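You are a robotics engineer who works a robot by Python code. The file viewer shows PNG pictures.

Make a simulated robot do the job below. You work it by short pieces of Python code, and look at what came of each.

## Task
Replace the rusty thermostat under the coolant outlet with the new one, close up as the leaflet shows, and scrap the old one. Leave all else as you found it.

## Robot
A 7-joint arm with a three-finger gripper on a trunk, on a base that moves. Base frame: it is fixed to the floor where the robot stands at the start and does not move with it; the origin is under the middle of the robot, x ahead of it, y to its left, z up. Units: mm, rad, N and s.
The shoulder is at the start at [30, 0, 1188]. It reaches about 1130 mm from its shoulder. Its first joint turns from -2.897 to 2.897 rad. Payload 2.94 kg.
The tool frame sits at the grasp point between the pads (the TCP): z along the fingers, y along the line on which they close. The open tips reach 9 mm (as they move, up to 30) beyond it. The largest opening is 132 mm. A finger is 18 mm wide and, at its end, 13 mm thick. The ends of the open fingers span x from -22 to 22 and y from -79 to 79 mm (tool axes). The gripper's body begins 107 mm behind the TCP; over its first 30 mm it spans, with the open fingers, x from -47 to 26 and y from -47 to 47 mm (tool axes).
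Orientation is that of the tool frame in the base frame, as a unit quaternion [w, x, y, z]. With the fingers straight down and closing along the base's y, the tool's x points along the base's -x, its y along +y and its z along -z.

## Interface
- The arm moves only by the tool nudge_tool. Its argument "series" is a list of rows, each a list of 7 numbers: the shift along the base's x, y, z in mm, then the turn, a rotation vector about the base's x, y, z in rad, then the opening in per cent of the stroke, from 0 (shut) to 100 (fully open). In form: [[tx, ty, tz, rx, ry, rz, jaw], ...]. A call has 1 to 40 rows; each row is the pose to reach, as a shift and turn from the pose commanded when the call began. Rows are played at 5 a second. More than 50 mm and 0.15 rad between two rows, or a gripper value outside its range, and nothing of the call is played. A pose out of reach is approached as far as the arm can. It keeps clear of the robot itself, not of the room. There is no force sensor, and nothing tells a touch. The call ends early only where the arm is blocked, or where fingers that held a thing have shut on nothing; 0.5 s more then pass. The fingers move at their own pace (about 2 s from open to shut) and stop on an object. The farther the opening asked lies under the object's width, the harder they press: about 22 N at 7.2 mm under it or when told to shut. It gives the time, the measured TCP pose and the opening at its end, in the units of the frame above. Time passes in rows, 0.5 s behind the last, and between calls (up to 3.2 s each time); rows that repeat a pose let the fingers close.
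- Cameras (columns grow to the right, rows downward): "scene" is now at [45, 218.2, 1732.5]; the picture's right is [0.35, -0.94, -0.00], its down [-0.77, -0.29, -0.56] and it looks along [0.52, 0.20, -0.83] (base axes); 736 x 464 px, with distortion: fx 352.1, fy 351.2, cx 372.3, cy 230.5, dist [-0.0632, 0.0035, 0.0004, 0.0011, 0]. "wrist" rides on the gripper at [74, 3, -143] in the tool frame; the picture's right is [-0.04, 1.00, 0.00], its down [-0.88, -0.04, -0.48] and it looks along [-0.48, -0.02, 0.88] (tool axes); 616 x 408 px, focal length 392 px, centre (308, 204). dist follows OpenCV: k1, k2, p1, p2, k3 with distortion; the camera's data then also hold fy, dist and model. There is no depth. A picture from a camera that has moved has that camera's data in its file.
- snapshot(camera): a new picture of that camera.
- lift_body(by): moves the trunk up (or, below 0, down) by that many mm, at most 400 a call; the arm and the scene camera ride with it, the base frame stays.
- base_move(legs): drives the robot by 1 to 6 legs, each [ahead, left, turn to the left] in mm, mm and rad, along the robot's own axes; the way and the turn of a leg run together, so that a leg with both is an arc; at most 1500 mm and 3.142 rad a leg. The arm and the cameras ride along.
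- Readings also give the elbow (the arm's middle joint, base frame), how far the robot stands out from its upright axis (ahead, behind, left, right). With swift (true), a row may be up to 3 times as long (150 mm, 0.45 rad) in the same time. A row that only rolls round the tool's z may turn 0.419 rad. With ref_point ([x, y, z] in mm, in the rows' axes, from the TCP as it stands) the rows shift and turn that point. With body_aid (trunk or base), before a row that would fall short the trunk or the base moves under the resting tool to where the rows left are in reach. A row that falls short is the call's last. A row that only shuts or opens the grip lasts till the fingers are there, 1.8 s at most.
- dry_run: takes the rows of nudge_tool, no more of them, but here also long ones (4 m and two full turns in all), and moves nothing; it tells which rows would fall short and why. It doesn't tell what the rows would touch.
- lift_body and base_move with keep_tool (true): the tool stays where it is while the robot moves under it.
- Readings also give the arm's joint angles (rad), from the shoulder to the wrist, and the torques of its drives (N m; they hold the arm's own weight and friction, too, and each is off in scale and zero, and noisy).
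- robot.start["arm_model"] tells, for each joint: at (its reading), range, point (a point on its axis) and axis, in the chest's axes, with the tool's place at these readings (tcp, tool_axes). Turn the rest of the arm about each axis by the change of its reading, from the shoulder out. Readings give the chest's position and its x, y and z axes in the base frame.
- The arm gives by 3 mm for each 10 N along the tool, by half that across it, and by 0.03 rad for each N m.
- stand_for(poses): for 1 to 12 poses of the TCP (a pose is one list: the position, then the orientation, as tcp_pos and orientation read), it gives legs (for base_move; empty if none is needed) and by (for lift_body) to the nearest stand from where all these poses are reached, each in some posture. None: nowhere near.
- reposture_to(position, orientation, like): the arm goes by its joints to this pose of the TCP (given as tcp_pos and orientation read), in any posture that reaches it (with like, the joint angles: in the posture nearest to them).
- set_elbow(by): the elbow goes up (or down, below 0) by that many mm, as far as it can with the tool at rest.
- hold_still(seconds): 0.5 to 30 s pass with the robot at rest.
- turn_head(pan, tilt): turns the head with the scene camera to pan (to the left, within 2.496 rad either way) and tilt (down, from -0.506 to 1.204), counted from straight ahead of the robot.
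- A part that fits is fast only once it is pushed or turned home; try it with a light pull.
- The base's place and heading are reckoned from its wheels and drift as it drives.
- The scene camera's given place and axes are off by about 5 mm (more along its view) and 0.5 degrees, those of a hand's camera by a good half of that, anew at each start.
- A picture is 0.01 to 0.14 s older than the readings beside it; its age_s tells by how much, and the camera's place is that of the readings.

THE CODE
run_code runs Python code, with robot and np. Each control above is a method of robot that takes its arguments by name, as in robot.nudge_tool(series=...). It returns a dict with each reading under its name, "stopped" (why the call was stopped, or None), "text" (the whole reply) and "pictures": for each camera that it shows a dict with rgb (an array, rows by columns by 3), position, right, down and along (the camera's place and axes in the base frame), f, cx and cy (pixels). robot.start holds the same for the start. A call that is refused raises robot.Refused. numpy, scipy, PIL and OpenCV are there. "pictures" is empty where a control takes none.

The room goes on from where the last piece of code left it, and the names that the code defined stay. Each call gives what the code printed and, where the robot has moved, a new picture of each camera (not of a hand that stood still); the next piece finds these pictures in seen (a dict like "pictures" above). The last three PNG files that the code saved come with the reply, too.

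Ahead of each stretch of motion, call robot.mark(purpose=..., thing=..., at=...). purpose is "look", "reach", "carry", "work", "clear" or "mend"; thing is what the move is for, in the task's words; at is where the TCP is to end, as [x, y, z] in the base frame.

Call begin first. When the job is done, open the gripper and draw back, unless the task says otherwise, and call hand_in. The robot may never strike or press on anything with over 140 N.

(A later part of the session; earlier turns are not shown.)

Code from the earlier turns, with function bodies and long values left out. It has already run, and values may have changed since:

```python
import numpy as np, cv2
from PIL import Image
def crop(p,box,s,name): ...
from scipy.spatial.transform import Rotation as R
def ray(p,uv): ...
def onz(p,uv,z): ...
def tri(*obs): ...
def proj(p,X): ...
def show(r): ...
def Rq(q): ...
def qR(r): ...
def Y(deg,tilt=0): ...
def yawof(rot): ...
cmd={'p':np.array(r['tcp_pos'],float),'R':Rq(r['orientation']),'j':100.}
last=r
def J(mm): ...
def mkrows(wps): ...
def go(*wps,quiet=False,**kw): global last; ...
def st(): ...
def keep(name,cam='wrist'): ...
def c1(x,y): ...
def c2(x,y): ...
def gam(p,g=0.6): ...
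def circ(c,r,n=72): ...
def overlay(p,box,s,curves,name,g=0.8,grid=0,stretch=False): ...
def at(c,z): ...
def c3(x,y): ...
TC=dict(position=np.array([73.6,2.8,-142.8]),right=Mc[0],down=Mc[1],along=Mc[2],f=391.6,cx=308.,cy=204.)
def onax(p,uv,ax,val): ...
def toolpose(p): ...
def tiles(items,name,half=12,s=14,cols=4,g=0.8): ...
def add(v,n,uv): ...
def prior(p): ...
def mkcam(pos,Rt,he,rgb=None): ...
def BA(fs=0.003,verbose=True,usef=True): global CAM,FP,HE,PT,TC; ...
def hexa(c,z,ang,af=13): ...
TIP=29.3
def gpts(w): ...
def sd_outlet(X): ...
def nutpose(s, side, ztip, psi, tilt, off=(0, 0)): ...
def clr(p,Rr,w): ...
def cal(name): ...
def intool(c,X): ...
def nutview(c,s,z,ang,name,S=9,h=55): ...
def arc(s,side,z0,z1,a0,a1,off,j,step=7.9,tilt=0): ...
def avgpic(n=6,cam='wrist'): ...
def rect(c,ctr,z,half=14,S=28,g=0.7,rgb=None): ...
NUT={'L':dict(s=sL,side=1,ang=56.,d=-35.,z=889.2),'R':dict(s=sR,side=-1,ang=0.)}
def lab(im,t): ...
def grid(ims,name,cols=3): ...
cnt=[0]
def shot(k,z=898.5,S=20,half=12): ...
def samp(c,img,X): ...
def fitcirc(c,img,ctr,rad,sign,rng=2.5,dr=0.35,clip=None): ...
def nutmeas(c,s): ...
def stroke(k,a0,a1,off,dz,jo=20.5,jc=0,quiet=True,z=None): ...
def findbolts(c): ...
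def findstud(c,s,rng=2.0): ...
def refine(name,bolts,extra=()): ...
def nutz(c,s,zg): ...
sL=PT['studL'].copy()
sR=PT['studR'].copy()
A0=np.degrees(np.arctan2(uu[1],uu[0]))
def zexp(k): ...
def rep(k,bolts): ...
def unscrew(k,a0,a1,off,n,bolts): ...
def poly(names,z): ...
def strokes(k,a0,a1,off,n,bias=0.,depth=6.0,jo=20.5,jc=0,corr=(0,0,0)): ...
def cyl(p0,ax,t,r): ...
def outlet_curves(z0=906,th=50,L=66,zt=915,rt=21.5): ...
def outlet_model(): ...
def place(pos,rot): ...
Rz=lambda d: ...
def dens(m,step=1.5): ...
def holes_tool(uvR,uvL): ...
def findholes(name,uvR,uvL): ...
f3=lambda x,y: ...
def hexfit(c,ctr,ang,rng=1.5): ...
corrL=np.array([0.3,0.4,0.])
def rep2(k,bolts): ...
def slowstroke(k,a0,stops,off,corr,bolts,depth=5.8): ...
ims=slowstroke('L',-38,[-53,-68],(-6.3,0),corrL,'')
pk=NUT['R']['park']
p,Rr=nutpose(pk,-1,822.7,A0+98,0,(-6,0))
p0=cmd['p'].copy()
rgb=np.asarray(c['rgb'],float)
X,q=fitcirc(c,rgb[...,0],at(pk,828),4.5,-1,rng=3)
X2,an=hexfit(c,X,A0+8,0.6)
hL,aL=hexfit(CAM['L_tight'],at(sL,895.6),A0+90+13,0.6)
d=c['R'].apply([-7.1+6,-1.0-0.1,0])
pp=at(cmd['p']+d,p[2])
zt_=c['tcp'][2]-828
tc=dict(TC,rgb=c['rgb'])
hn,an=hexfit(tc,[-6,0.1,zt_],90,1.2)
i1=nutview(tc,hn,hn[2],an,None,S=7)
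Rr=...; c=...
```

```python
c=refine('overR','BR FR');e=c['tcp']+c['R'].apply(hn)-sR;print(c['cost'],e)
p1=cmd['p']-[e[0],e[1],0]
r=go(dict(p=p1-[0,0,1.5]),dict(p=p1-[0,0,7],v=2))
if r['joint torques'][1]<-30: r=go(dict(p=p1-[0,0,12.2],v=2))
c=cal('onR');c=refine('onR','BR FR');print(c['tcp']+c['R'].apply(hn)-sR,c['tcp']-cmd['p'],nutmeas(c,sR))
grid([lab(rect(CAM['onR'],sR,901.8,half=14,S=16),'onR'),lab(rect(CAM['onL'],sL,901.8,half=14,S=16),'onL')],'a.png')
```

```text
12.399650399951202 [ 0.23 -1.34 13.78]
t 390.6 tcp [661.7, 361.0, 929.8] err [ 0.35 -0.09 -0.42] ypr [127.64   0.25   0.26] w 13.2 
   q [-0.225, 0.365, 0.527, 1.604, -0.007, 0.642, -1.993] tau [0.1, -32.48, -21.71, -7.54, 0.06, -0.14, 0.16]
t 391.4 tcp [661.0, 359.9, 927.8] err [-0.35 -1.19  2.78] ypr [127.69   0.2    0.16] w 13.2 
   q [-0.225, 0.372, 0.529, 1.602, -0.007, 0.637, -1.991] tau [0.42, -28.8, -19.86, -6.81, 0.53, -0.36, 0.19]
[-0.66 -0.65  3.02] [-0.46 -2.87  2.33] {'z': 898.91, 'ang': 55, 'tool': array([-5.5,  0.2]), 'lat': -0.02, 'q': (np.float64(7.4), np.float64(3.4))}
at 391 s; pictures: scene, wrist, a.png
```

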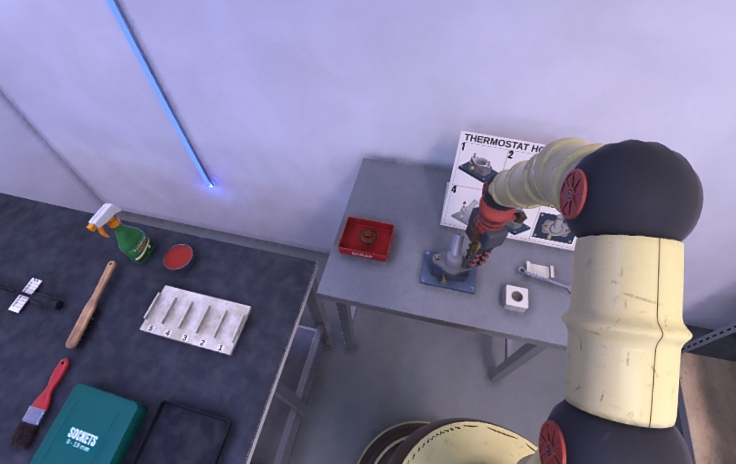

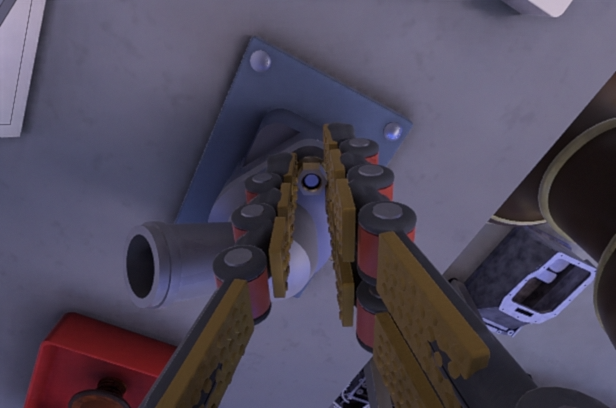

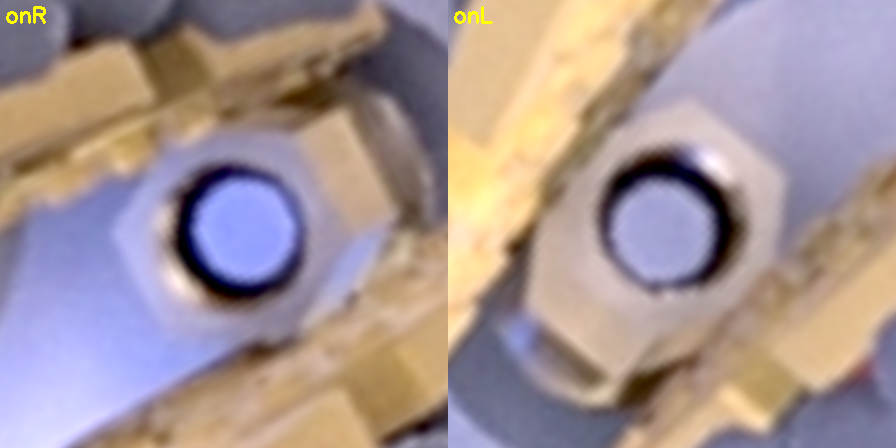

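```python
corrR=np.array([-0.3,1.3,0.])
zt0=cmd['p'][2]-TIP
W=arc(sR+corrR,-1,zt0+0.3,zt0+0.5,120,82,(-5.0,0.1),0)
robot.mark(purpose='work',thing='right nut of the coolant outlet',at=(W[-1]['p']-[0,0,6]).tolist())
go(*W);NUT['R'].update(ang=1762,d=82,z=zt0+0.5)
ims=[rep2('R','BR FR')[0]]
for n in (3,4):
    strokes('R',142,82,(-6.3,0),n,bias=-0.8 if n==3 else 0,corr=corrR,depth=5.7);ims.append(rep2('R','BR FR')[0])
grid(ims,'a.png')
```

```text
t 392.8 tcp [657.9, 358.3, 926.4] err [-0.52 -0.41  0.88] ypr [89.51 -0.32 -0.16] w 13.2 
   q [-0.216, 0.361, 0.536, 1.611, 0.009, 0.627, -1.347] tau [3.45, -31.26, -20.67, -7.02, -0.73, -0.13, 0.2]
56 1762 z 900.19 dz -1.53 0.28 3.3 [-5.  -0.5 26.4] w 13.2 err [-0.4 -1.4  1. ] [3.45, -31.26, -20.67, -7.02, -0.73, -0.13, 0.2]
    rel. to stud: z 901.09 exp 901.72 ang 16 yaw err -0.23
57 1582 z 900.11 dz -0.98 0.07 3.3 [-6.5 -0.3 24.6] w 13.2 err [ 0.  -1.5  0.8] [3.6, -30.34, -19.34, -5.98, -0.82, 0.59, 0.17]
    rel. to stud: z 900.87 exp 901.09 ang 24 yaw err 0.01
58 1342 z 898.97 dz -1.29 0.21 3.3 [-6.5 -0.5 24.5] w 13.2 err [-0.3 -1.6 -0.4] [2.83, -32.1, -21.32, -6.83, -0.75, 0.28, 0.2]
    rel. to stud: z 900.06 exp 900.26 ang 26 yaw err 0.02
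at 413 s; pictures: scene, wrist, a.png
```

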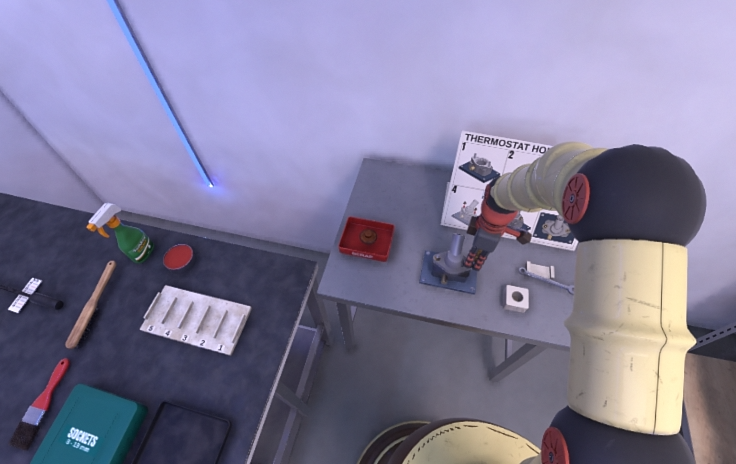

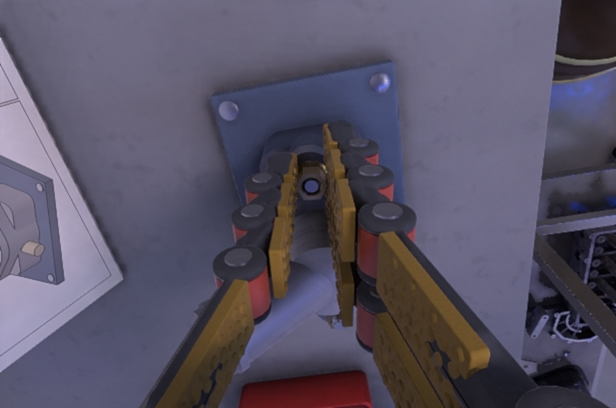

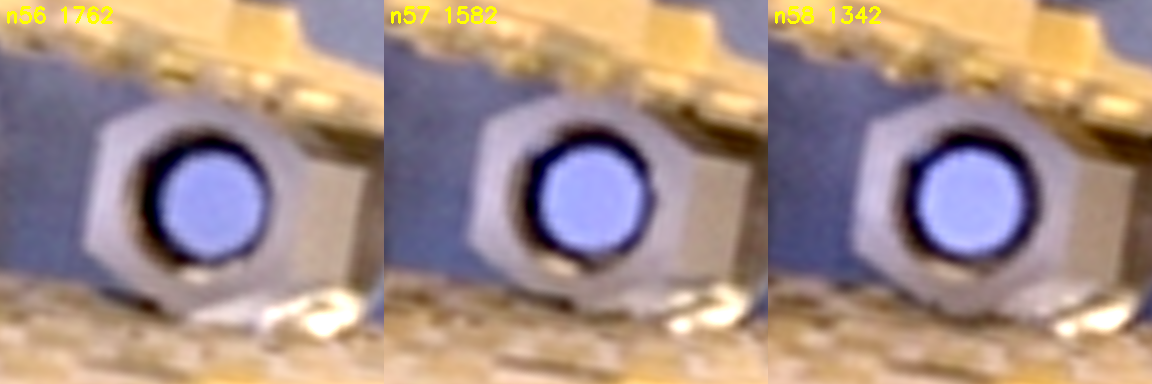

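```python
ims=[];corrR=np.array([-0.1,0.9,0.])
ok=True
for n in (4,4,4,4,4):
    r=strokes('R',142,82,(-6.3,0),n,corr=corrR,depth=5.5);im,z=rep2('R','BR FR');ims.append(im)
    if r['stopped'] or not 12<r['gripper_width']<14: ok=False;break
if ok: ims+=slowstroke('R',142,[82],(-6.3,0),corrR,'')+slowstroke('R',142,[112,82],(-6.3,0),corrR,'')
grid(ims,'a.png',4)
```

```text
59 1102 z 898.23 dz -1.20 0.23 3.3 [-7.  -0.4 25.8] w 13.2 err [-0.3 -1.7  0.8] [3.67, -30.71, -20.68, -7.27, -0.74, 0.1, 0.28]
    rel. to stud: z 899.29 exp 899.43 ang 21 yaw err 0.08
60 862 z 897.64 dz -0.95 0.57 3.5 [-7.4 -0.5 24.1] w 13.2 err [-0.5 -2.  -0.6] [4.12, -30.79, -21.25, -6.29, -0.67, 0.74, 0.1]
    rel. to stud: z 898.88 exp 898.59 ang 19 yaw err -0.11
61 622 z 896.84 dz -0.92 0.43 2.9 [-6.6 -0.5 24.8] w 13.2 err [-0.3 -1.3  0.1] [3.21, -33.39, -24.09, -9.07, -0.62, 0.06, 0.16]
    rel. to stud: z 897.99 exp 897.76 ang 24 yaw err 0.13
62 382 z 896.18 dz -0.75 0.25 2.6 [-6.6 -0.4 24.2] w 13.2 err [-0.3 -1.3 -0.4] [3.81, -33.93, -23.12, -7.72, -0.88, 0.3, 0.23]
    rel. to stud: z 897.38 exp 896.93 ang 22 yaw err 0.29
63 142 z 895.18 dz -0.91 0.3 2.7 [-7.3 -0.4 24.4] w 13.2 err [-0.4 -1.8 -0.2] [0.87, -32.16, -22.4, -7.73, -0.27, 0.0, 0.19]
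    rel. to stud: z 896.52 exp 896.09 ang 18 yaw err -0.27
n64 d 82 82 z 896.32 hex 21 expected if following 22 w 13.2 yaw err 0.01 [3.13, -31.51, -21.43, -6.69, -0.71, 0.34, 0.2]
n65 d 112 52 z 902.32 hex 46 expected if following 52 w 13.2 yaw err -0.30 [0.47, -30.85, -20.21, -6.1, -0.14, 0.98, 0.23]
n66 d 82 22 z 895.84 hex 18 expected if following 22 w 13.2 yaw err -0.23 [1.14, -31.11, -20.71, -6.35, -0.25, 0.73, 0.14]
at 481 s; pictures: scene, wrist, a.png
```

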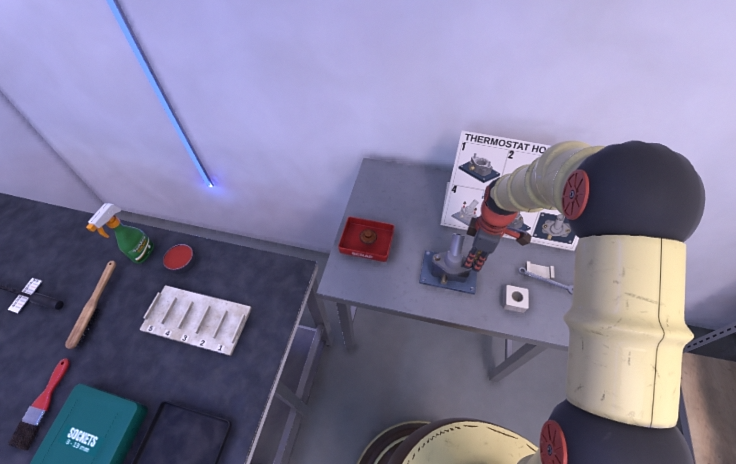

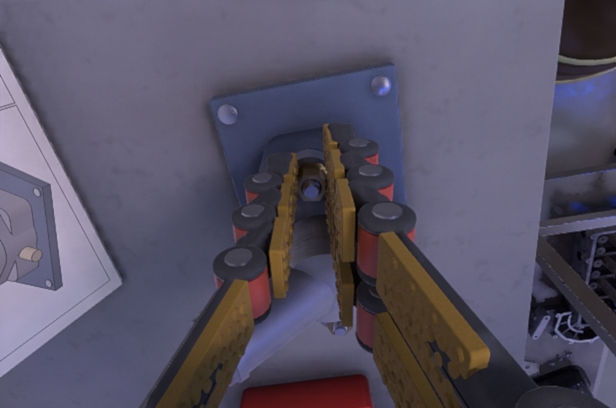

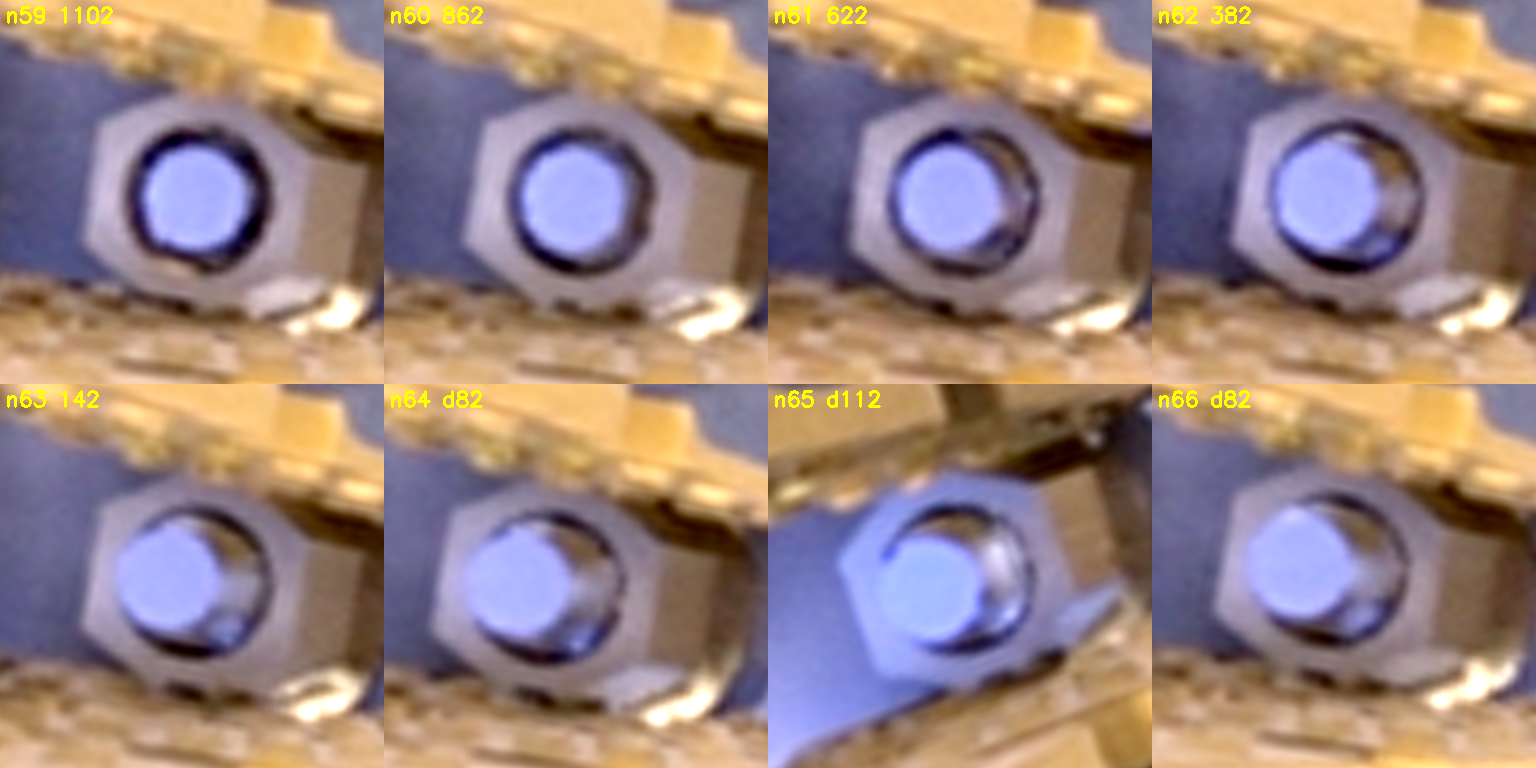

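```python
ims=slowstroke('R',142,[120,100],(-6.3,0),corrR,'')
for n in (cnt[0]-1,cnt[0]):
    print(n,[ (round(hexfit(CAM['n%d'%n],at(sR,895.6),A0+90+a,0.9)[1]-A0-90,1)) for a in (0,-12)])
grid(ims,'a.png')
```

```text
n67 d 120 0 z 902.45 hex 27 expected if following 0 w 12.9 yaw err 0.17 [4.87, -32.06, -21.78, -7.18, -1.03, 0.31, 0.26]
n68 d 100 -20 z 900.25 hex 58 expected if following 40 w 14.6 yaw err 0.32 [1.45, -31.55, -21.33, -6.83, -0.21, 0.75, 0.48]
67 [np.float64(-0.5), np.float64(-0.4)]
68 [np.float64(-6.8), np.float64(-6.7)]
at 485 s; pictures: scene, wrist, a.png
```

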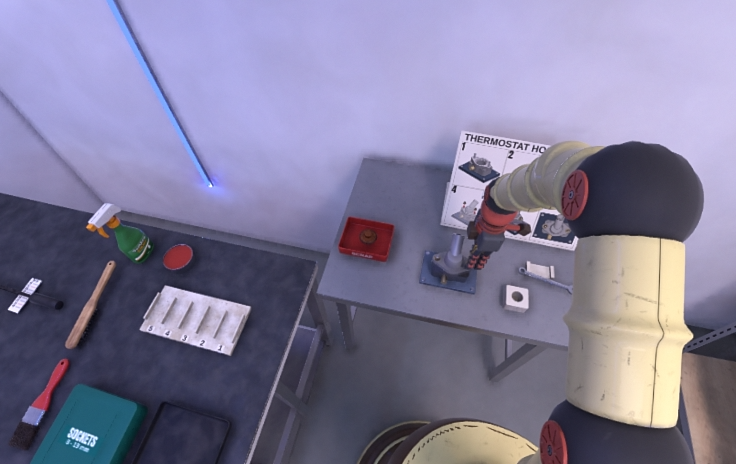

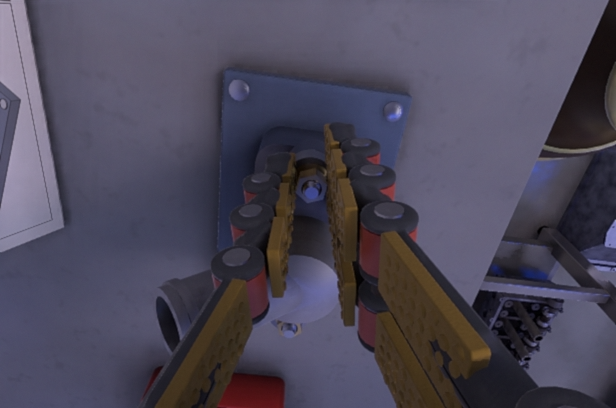

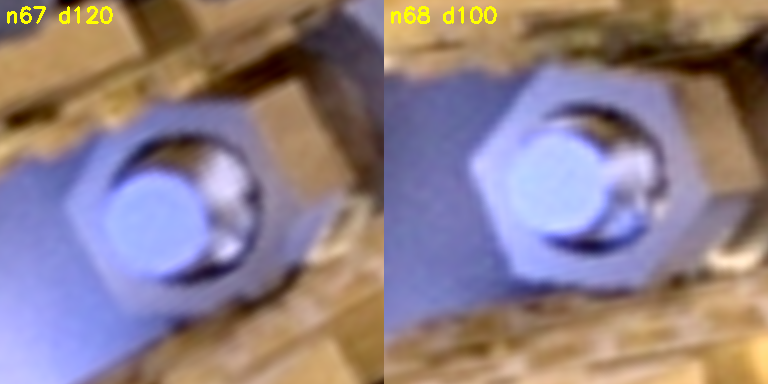

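```python
ring0=np.array([723.5,206.5,839]);op0=np.array([724,36,825.])
names=['preN','N_up','N_open','w1','w2','preR','overL','preO','setR2','preT','O_al','liftL']
it=[(CAM[n],proj(CAM[n],ring0),n) for n in names]
tiles(it,'a.png',half=26,s=6,cols=4)
names2=['preN','N_up','N_open','overL','liftL','onL']
it2=[(CAM[n],proj(CAM[n],op0),n) for n in names2]
tiles(it2,'b.png',half=30,s=6,cols=3)
i1=overlay(CAM['N_up'],(60,190,320,310),5,[],None,stretch=True);i2=overlay(CAM['liftL'],(0,320,173.4,408),7.5,[],None,stretch=True)
Image.fromarray(np.vstack([i1,i2])).save('c.png')
```

```text
at 485 s; pictures: a.png, b.png, c.png
```

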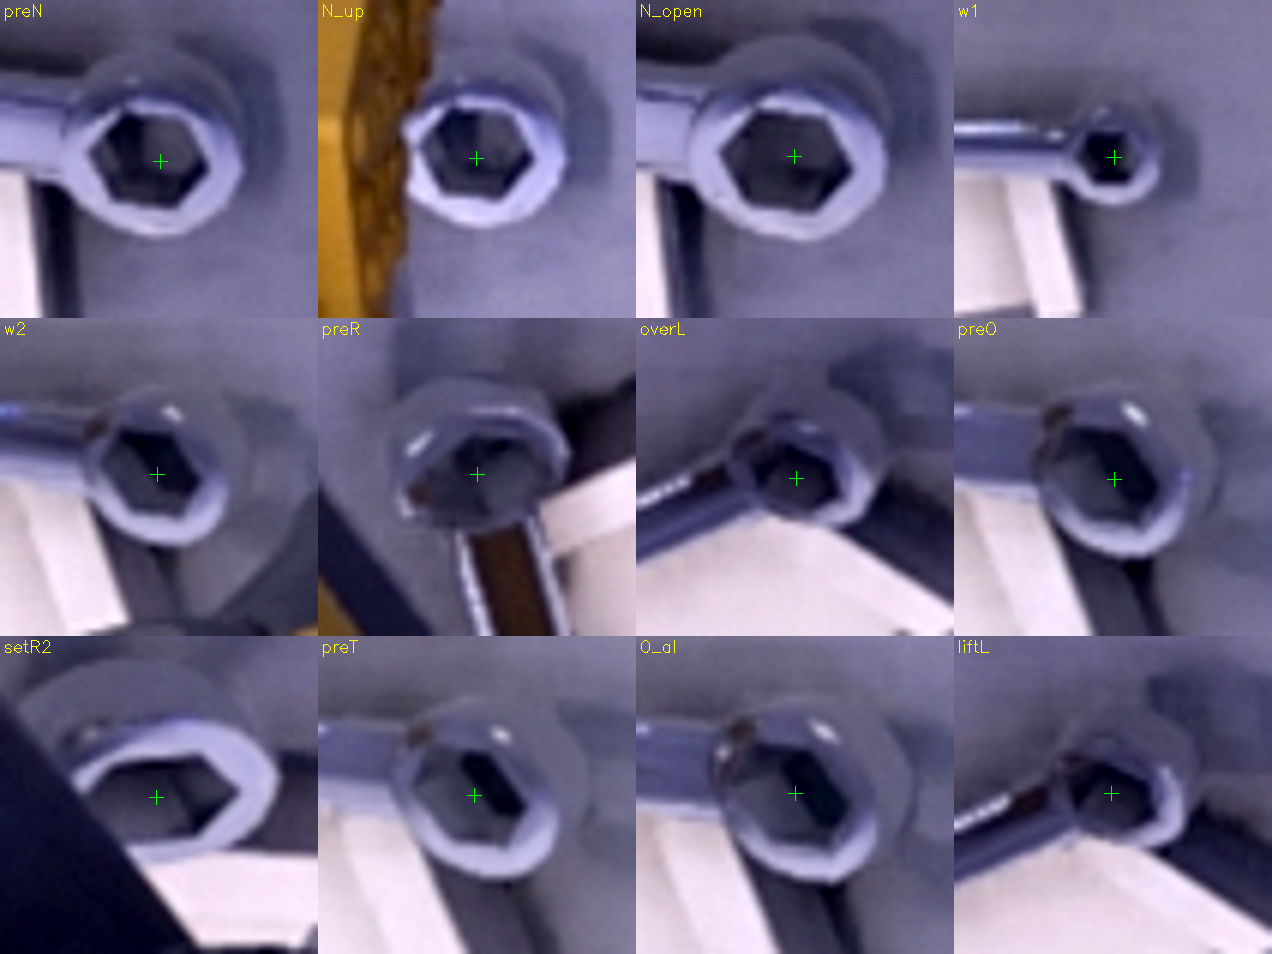

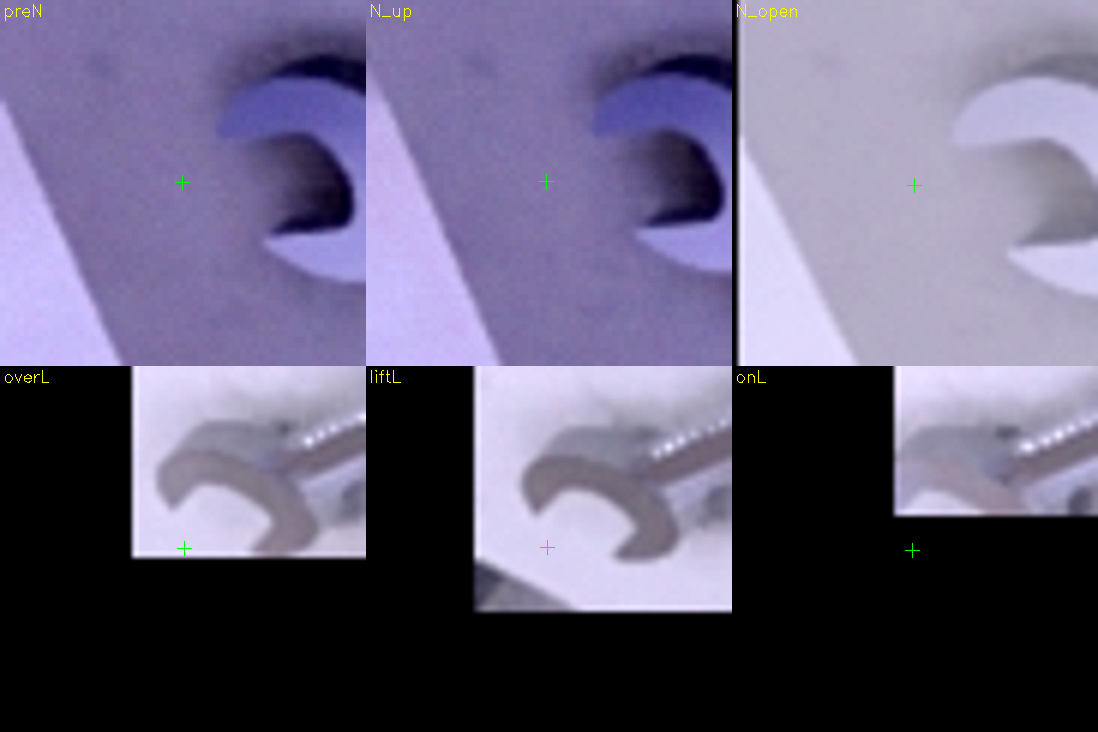

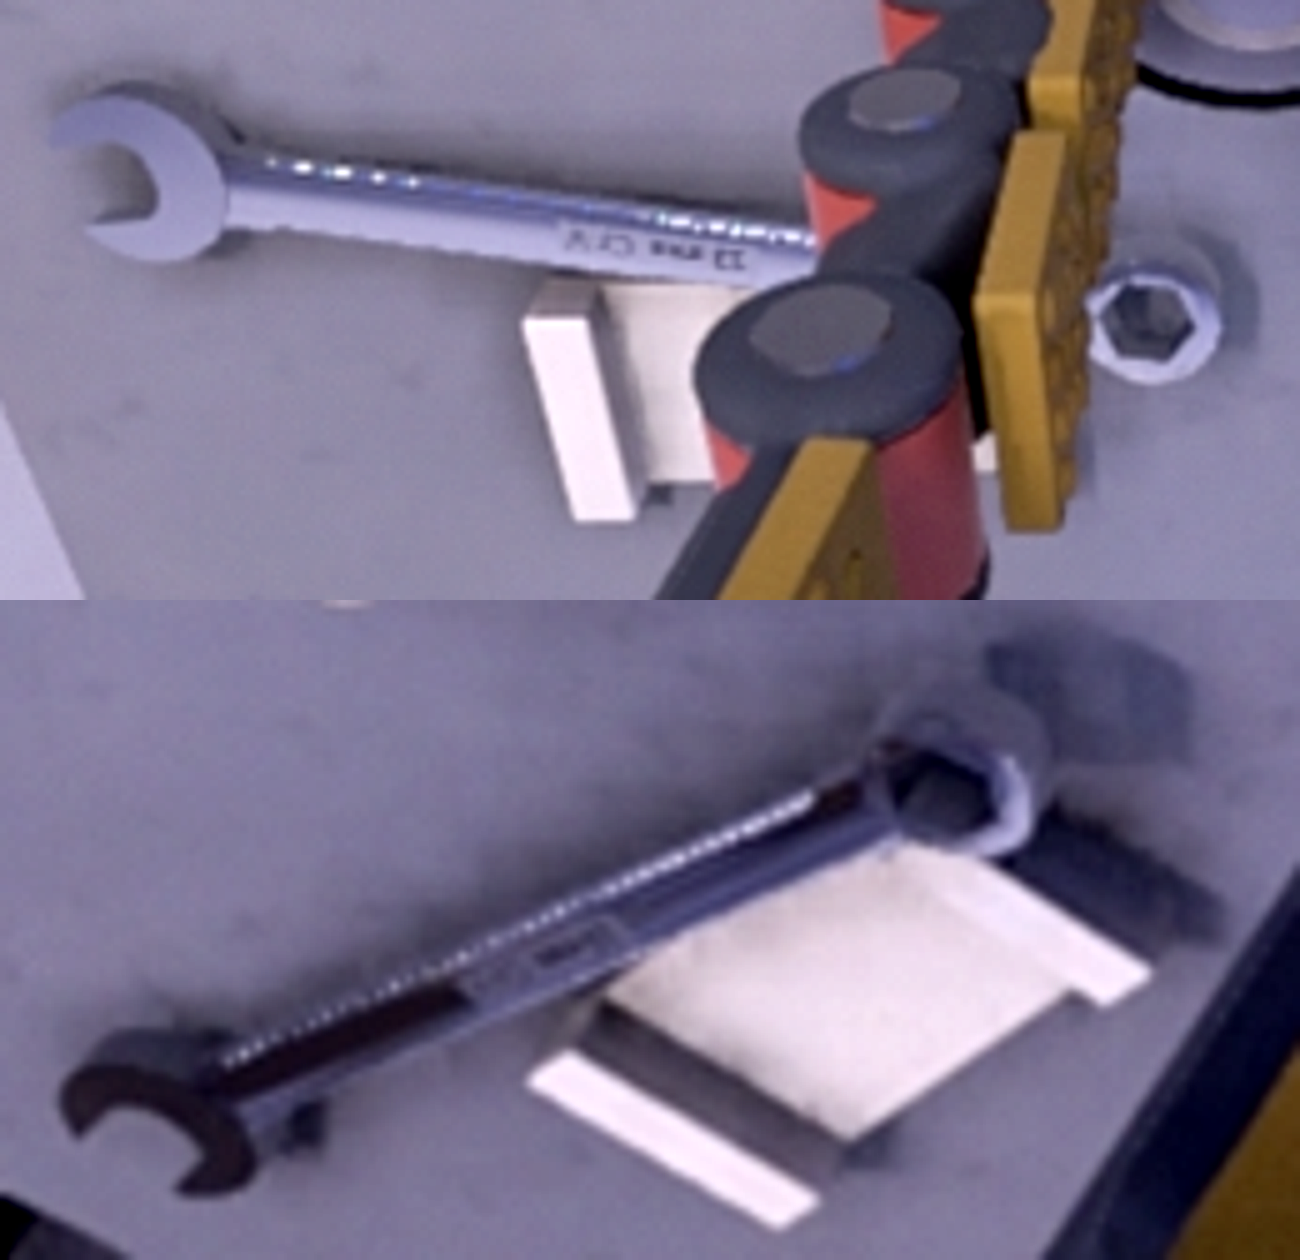

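```python
def off(item,px,cross): return (item[0],np.array(item[1])+(np.array(px)-cross)/6)
obs=[off(it[0],(148,160),(160,161)),off(it[1],(476,157),(476,158)),off(it[2],(786,161),(794,156)),off(it[4],(157,473),(157,474)),off(it[6],(797,477),(796,478)),off(it[7],(1110,477),(1114,479)),off(it[9],(475,796),(474,795)),off(it[10],(797,795),(795,793)),off(it[11],(1114,795),(1111,793)),off(it[5],(480,474),(477,474))]
ringc,e=tri(*obs);print(ringc,e)
tA,e=tri(off(it2[0],(220,138),(182,182)),off(it2[1],(594,136),(546,181)),off(it2[2],(957,147),(914,185)),off(it2[3],(173,511),(184,548)),off(it2[4],(537,517),(547,547)));print(tA,e)
tB,e=tri(off(it2[0],(262,238),(182,182)),off(it2[1],(634,229),(546,181)),off(it2[2],(1005,249),(914,185)),off(it2[4],(612,558),(547,547)));print(tB,e)
hb,e=tri((CAM['N_up'],(60+227/5-.5,190+197/5-.5)),(CAM['liftL'],(215/7.5-.5,320+492/7.5-.5)));print(hb,e)
for a,b in [((523,318),(527,482)),((588,316),(572,450)),((575,520),(778,630))]: print(tri((CAM['N_up'],(60+a[0]/5-.5,190+a[1]/5-.5)),(CAM['liftL'],(b[0]/7.5-.5,320+b[1]/7.5-.5)))))
print('mm',tri((CAM['N_up'],(60+675/5-.5,190+250/5-.5)),(CAM['liftL'],(555/7.5-.5,320+352/7.5-.5))))
grid([rect(CAM[n],ringc,ringc[2],half=20,S=14) for n in ['preN','N_open']],'a.png')
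Image.fromarray(rect(CAM['w1'],[725,135,0],833,half=100,S=6)).save('b.png')
```

```text
Traceback (most recent call last):
  File "code73", line 8
    for a,b in [((523,318),(527,482)),((588,316),(572,450)),((575,520),(778,630))]: print(tri((CAM['N_up'],(60+a[0]/5-.5,190+a[1]/5-.5)),(CAM['liftL'],(b[0]/7.5-.5,320+b[1]/7.5-.5)))))
                                                                                                                                                                                       ^
SyntaxError: unmatched ')'
at 485 s; pictures: none, as the robot has not moved
```

```python
def off(item,px,cross): return (item[0],np.array(item[1])+(np.array(px)-cross)/6)
obs=[off(it[0],(148,160),(160,161)),off(it[1],(476,157),(476,158)),off(it[2],(786,161),(794,156)),off(it[4],(157,473),(157,474)),off(it[6],(797,477),(796,478)),off(it[7],(1110,477),(1114,479)),off(it[9],(475,796),(474,795)),off(it[10],(797,795),(795,793)),off(it[11],(1114,795),(1111,793)),off(it[5],(480,474),(477,474))]
ringc,e=tri(*obs);print(ringc,e)
tA,e=tri(off(it2[0],(220,138),(182,182)),off(it2[1],(594,136),(546,181)),off(it2[2],(957,147),(914,185)),off(it2[3],(173,511),(184,548)),off(it2[4],(537,517),(547,547)));print(tA,e)
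tB,e=tri(off(it2[0],(262,238),(182,182)),off(it2[1],(634,229),(546,181)),off(it2[2],(1005,249),(914,185)),off(it2[4],(612,558),(547,547)));print(tB,e)
def t2(a,b): return tri((CAM['N_up'],(60+a[0]/5-.5,190+a[1]/5-.5)),(CAM['liftL'],(b[0]/7.5-.5,320+b[1]/7.5-.5)))
for a,b in [((227,197),(215,492)),((523,318),(527,482)),((588,316),(572,450)),((575,520),(778,630)),((675,250),(555,352))]: print(t2(a,b))
grid([rect(CAM[n],ringc,ringc[2],half=20,S=14) for n in ['preN','N_open']],'a.png')
Image.fromarray(rect(CAM['w1'],[725,135,0],833,half=100,S=6)).save('b.png')
```

```text
[724.   205.87 838.33] [0.77, 0.64, 0.66, 0.34, 0.14, 0.55, 0.19, 0.3, 0.39, 0.11]
[717.09  42.71 825.48] [0.56, 0.77, 0.73, 0.63, 0.52]
[730.75  45.01 825.84] [0.45, 1.14, 0.45, 0.61]
(array([720.02,  69.89, 828.05]), [0.6, 0.6])
(array([737.65, 112.18, 830.75]), [0.79, 0.79])
(array([736.47, 121.97, 830.64]), [0.83, 0.83])
(array([776.93, 117.27, 830.86]), [0.76, 0.76])
(array([722.05, 136.06, 831.76]), [0.54, 0.54])
at 485 s; pictures: a.png, b.png
```

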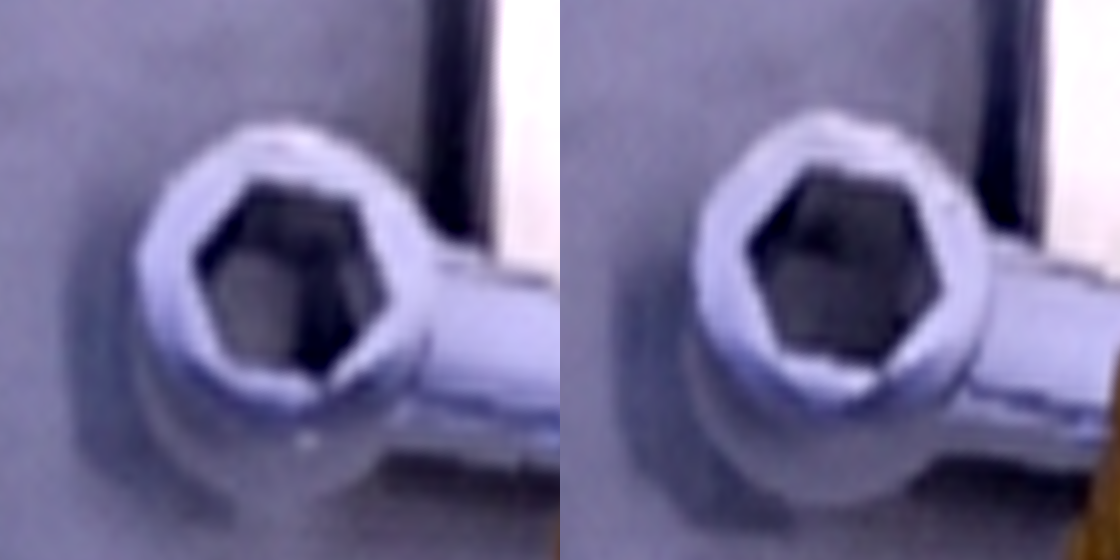

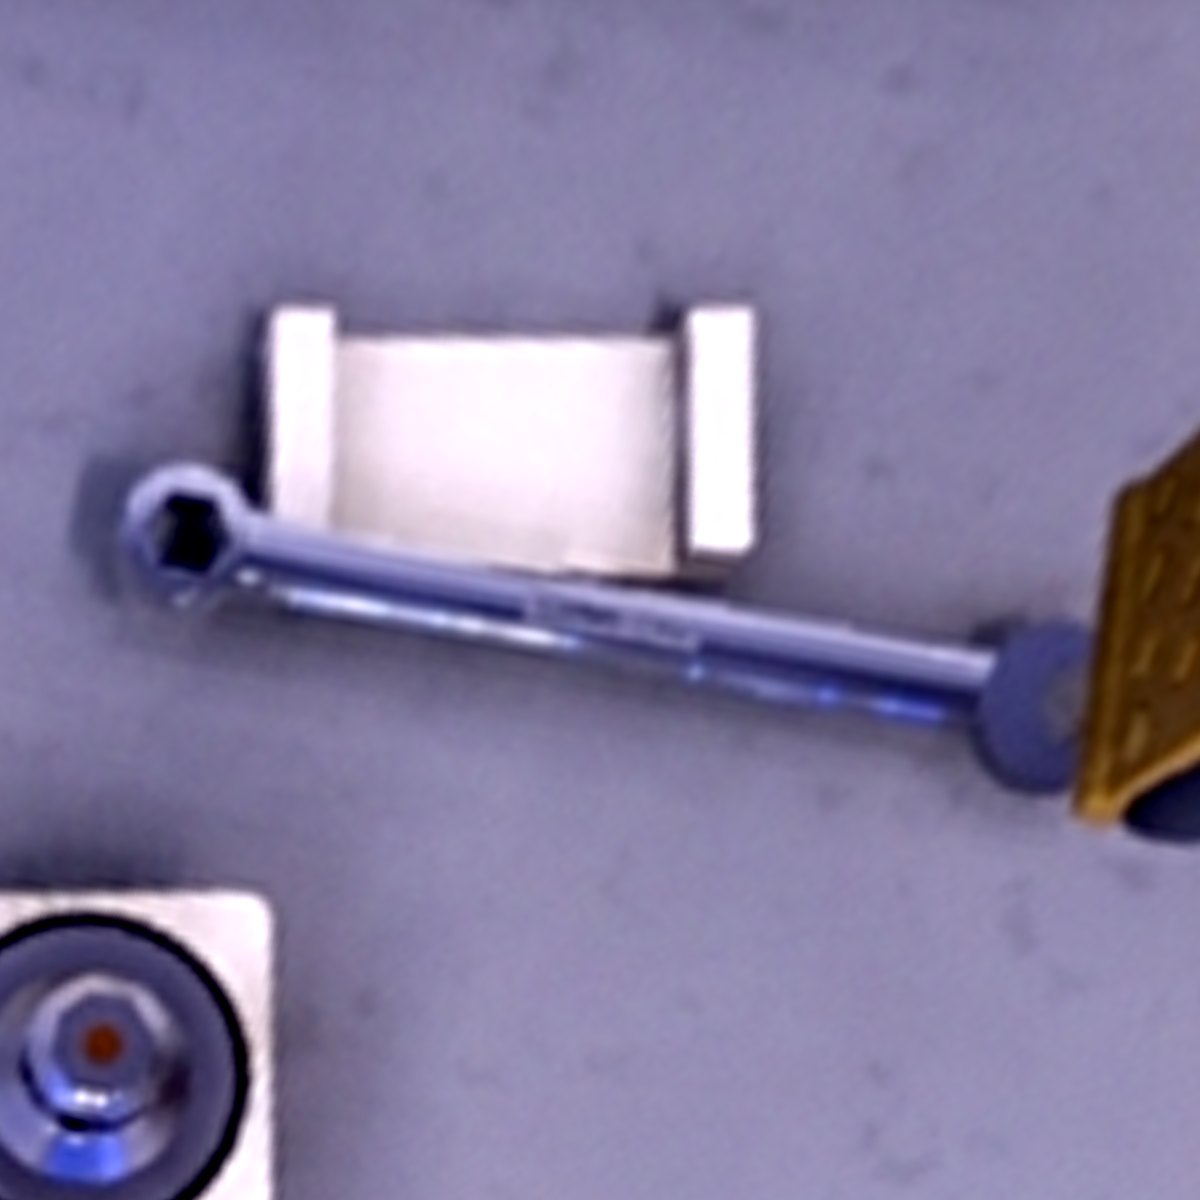

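```python
robot.mark(purpose='clear',thing='right nut of the coolant outlet',at=(cmd['p']+[0,0,25]).tolist())
go(dict(j=J(22)));c=cal('R_tight');c=refine('R_tight','BR FR')
hRr,aR=hexfit(c,at(sR,895.6),A0+90-7,0.9);print(hRr-sR,aR-A0-90)
Rsp=R.from_rotvec(np.radians(4.1)*Rz(-1.7).apply([1,0,0]))*Y(88.3)
hc=np.array([720.8,97,826.0]);psp=hc-Rsp.apply([0,0,25.0]);print(psp)
robot.mark(purpose='reach',thing='spanner',at=psp.tolist())
p0=cmd['p'].copy()
go(dict(p=p0+[0,0,18],v=18),dict(p=p0+[8,-30,28]),dict(p=psp+[-8,35,65],R=Rsp),dict(p=psp+Rsp.apply([0,0,-40]),v=25),dict(p=psp+Rsp.apply([0,0,-20]),v=20))
c=cal('preSp')
mod=[np.array([ringc,[720.02,69.89,828.05]]),tA,tB,np.array([[737.65,112.18,830.75],[776.93,117.27,830.86]])]
overlay(c,(158,0,458,260),4,mod,'a.png',stretch=True);print(intool(c,hc))
nutview(CAM['R_tight'],hRr,895.6,aR,'b.png',S=7);
```

```text
t 485.9 tcp [659.5, 356.3, 918.2] err [-0.96 -1.01 -0.98] ypr [107.57  -0.07  -0.09] w 22.1 
   q [-0.216, 0.37, 0.543, 1.606, 0.002, 0.616, -1.658] tau [2.23, -31.73, -22.06, -8.19, -0.12, 0.04, 0.19]
[-0.39 -0.55 -4.39] -8.085863198612941
[720.75  95.21 850.94]
t 488.9 tcp [719.6, 92.4, 871.4] err [-1.1  -1.38  0.52] ypr [88.53 -4.13  0.3 ] w 22.1 
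   q [0.26, 0.579, 0.51, 1.393, 0.11, 0.679, -1.885] tau [1.7, -37.38, -23.07, -7.33, -0.21, 0.0, 0.24]
[-1.84 -1.57 45.71]
at 489 s; pictures: scene, wrist, a.png, b.png
```

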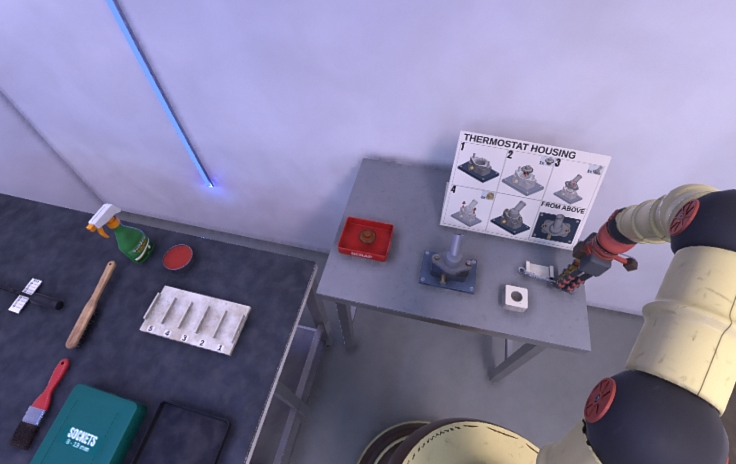

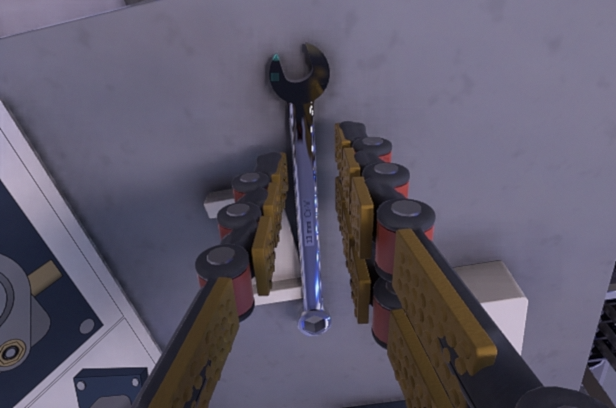

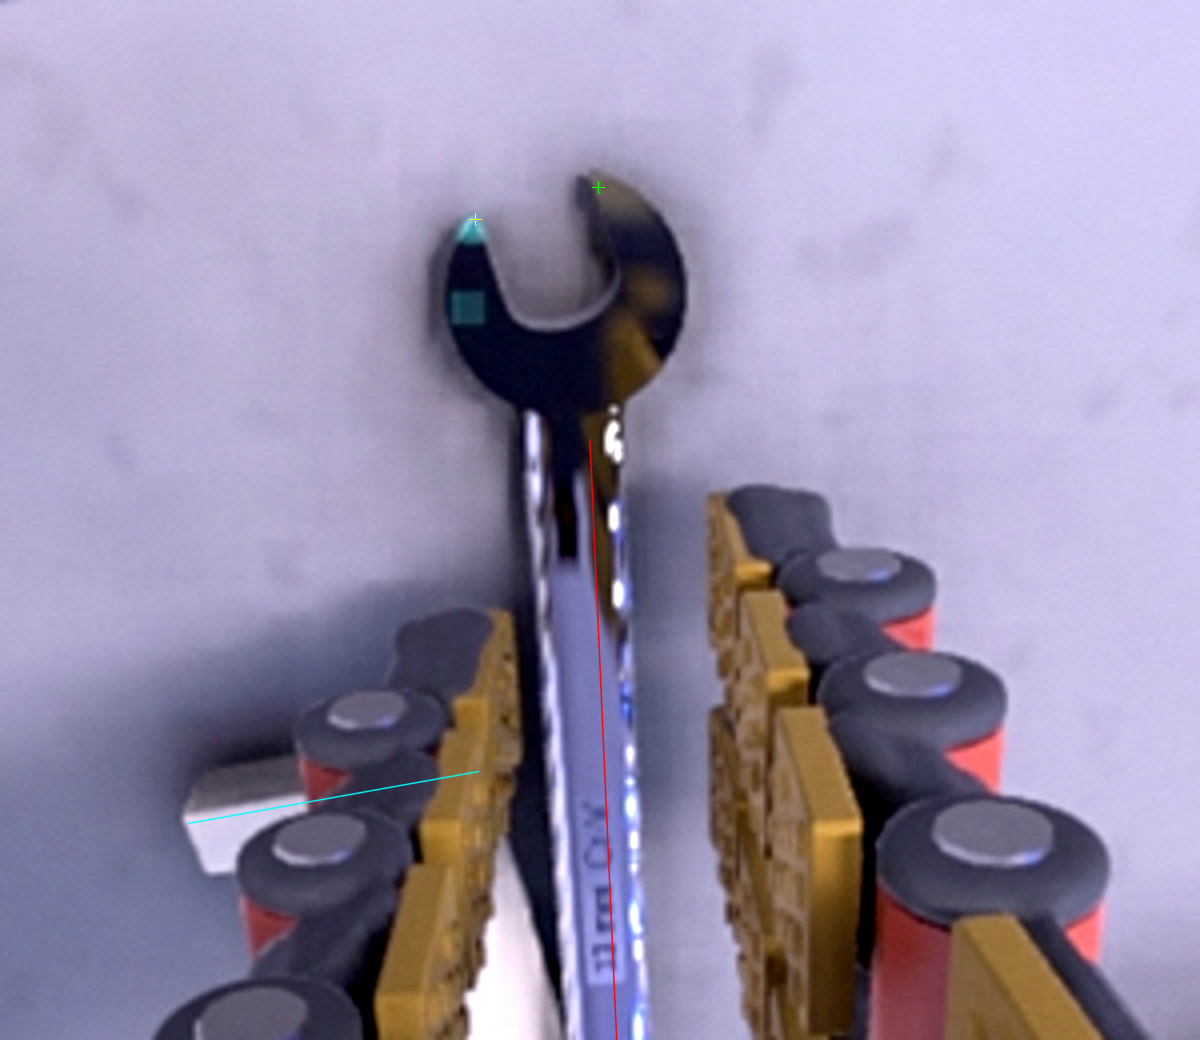

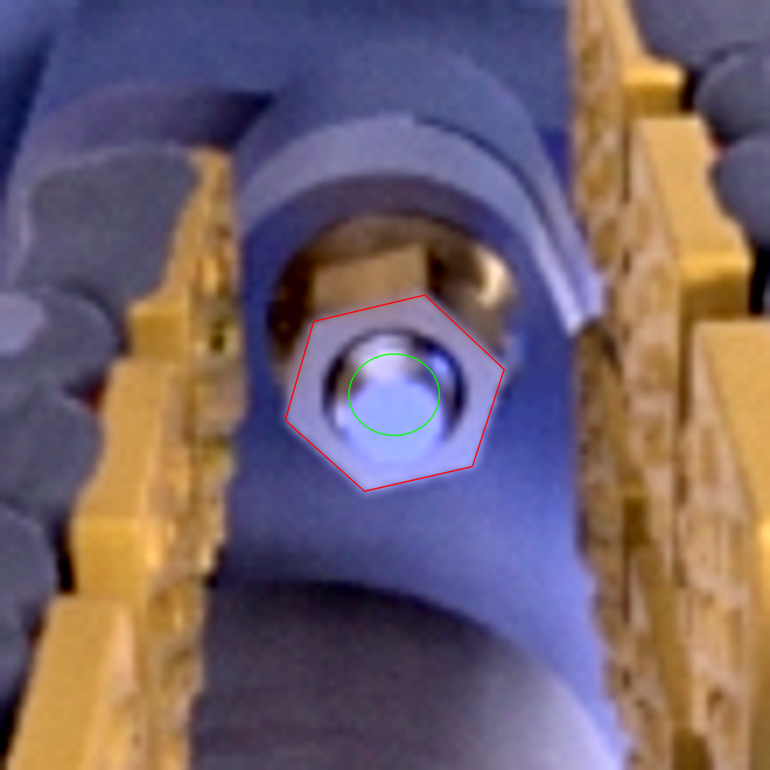

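```python
for uv in [c3(574,440),c3(592,760),c3(610,1030),(314.5,322)]: print(onax(TC,uv,2,44))
Rsp=Rz(0.7)*Rsp;psp=psp+[3.0,0.8,0]
go(dict(p=psp+Rsp.apply([0,0,-12]),R=Rsp),dict(p=psp,v=4))
cal('Sp_open');go(dict(j=0));cal('Sp_grip')
if 9<last['gripper_width']<14:
    robot.mark(purpose='carry',thing='spanner',at=[715,350,919])
    go(dict(p=psp+[0,0,8],v=4),dict(p=psp+[0,5,50],R=Y(89),v=22))
c=cal('Sp_up')
grid([overlay(CAM[n],(228,20,388,390),3,[],None,stretch=True) for n in ['Sp_open','Sp_grip','Sp_up']],'a.png')
```

```text
[24.55 -3.42 44.  ]
[-17.71  -3.25  44.  ]
[-61.26  -2.66  44.  ]
[-112.42   -1.87   44.  ]
t 490.1 tcp [723.9, 95.7, 851.6] err [ 0.15 -0.31  0.66] ypr [88.95 -4.3  -0.04] w 22.1 
   q [0.257, 0.613, 0.518, 1.372, 0.122, 0.651, -1.902] tau [2.27, -37.35, -23.27, -7.72, -0.03, -0.06, 0.21]
t 491.0 tcp [723.6, 95.9, 851.8] err [-0.15 -0.11  0.86] ypr [88.95 -4.3  -0.04] w 12.2 
   q [0.257, 0.613, 0.518, 1.372, 0.12, 0.653, -1.902] tau [1.83, -36.6, -22.74, -7.79, -0.08, -0.04, 0.16]
t 492.3 tcp [721.7, 102.2, 901.5] err [-2.05  1.19  0.56] ypr [89.11 -0.16  0.33] w 12.2 
   q [0.216, 0.529, 0.499, 1.417, 0.003, 0.696, -1.768] tau [1.56, -35.96, -23.61, -8.76, -0.22, -0.15, 0.23]
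at 492 s; pictures: scene, wrist, a.png
```

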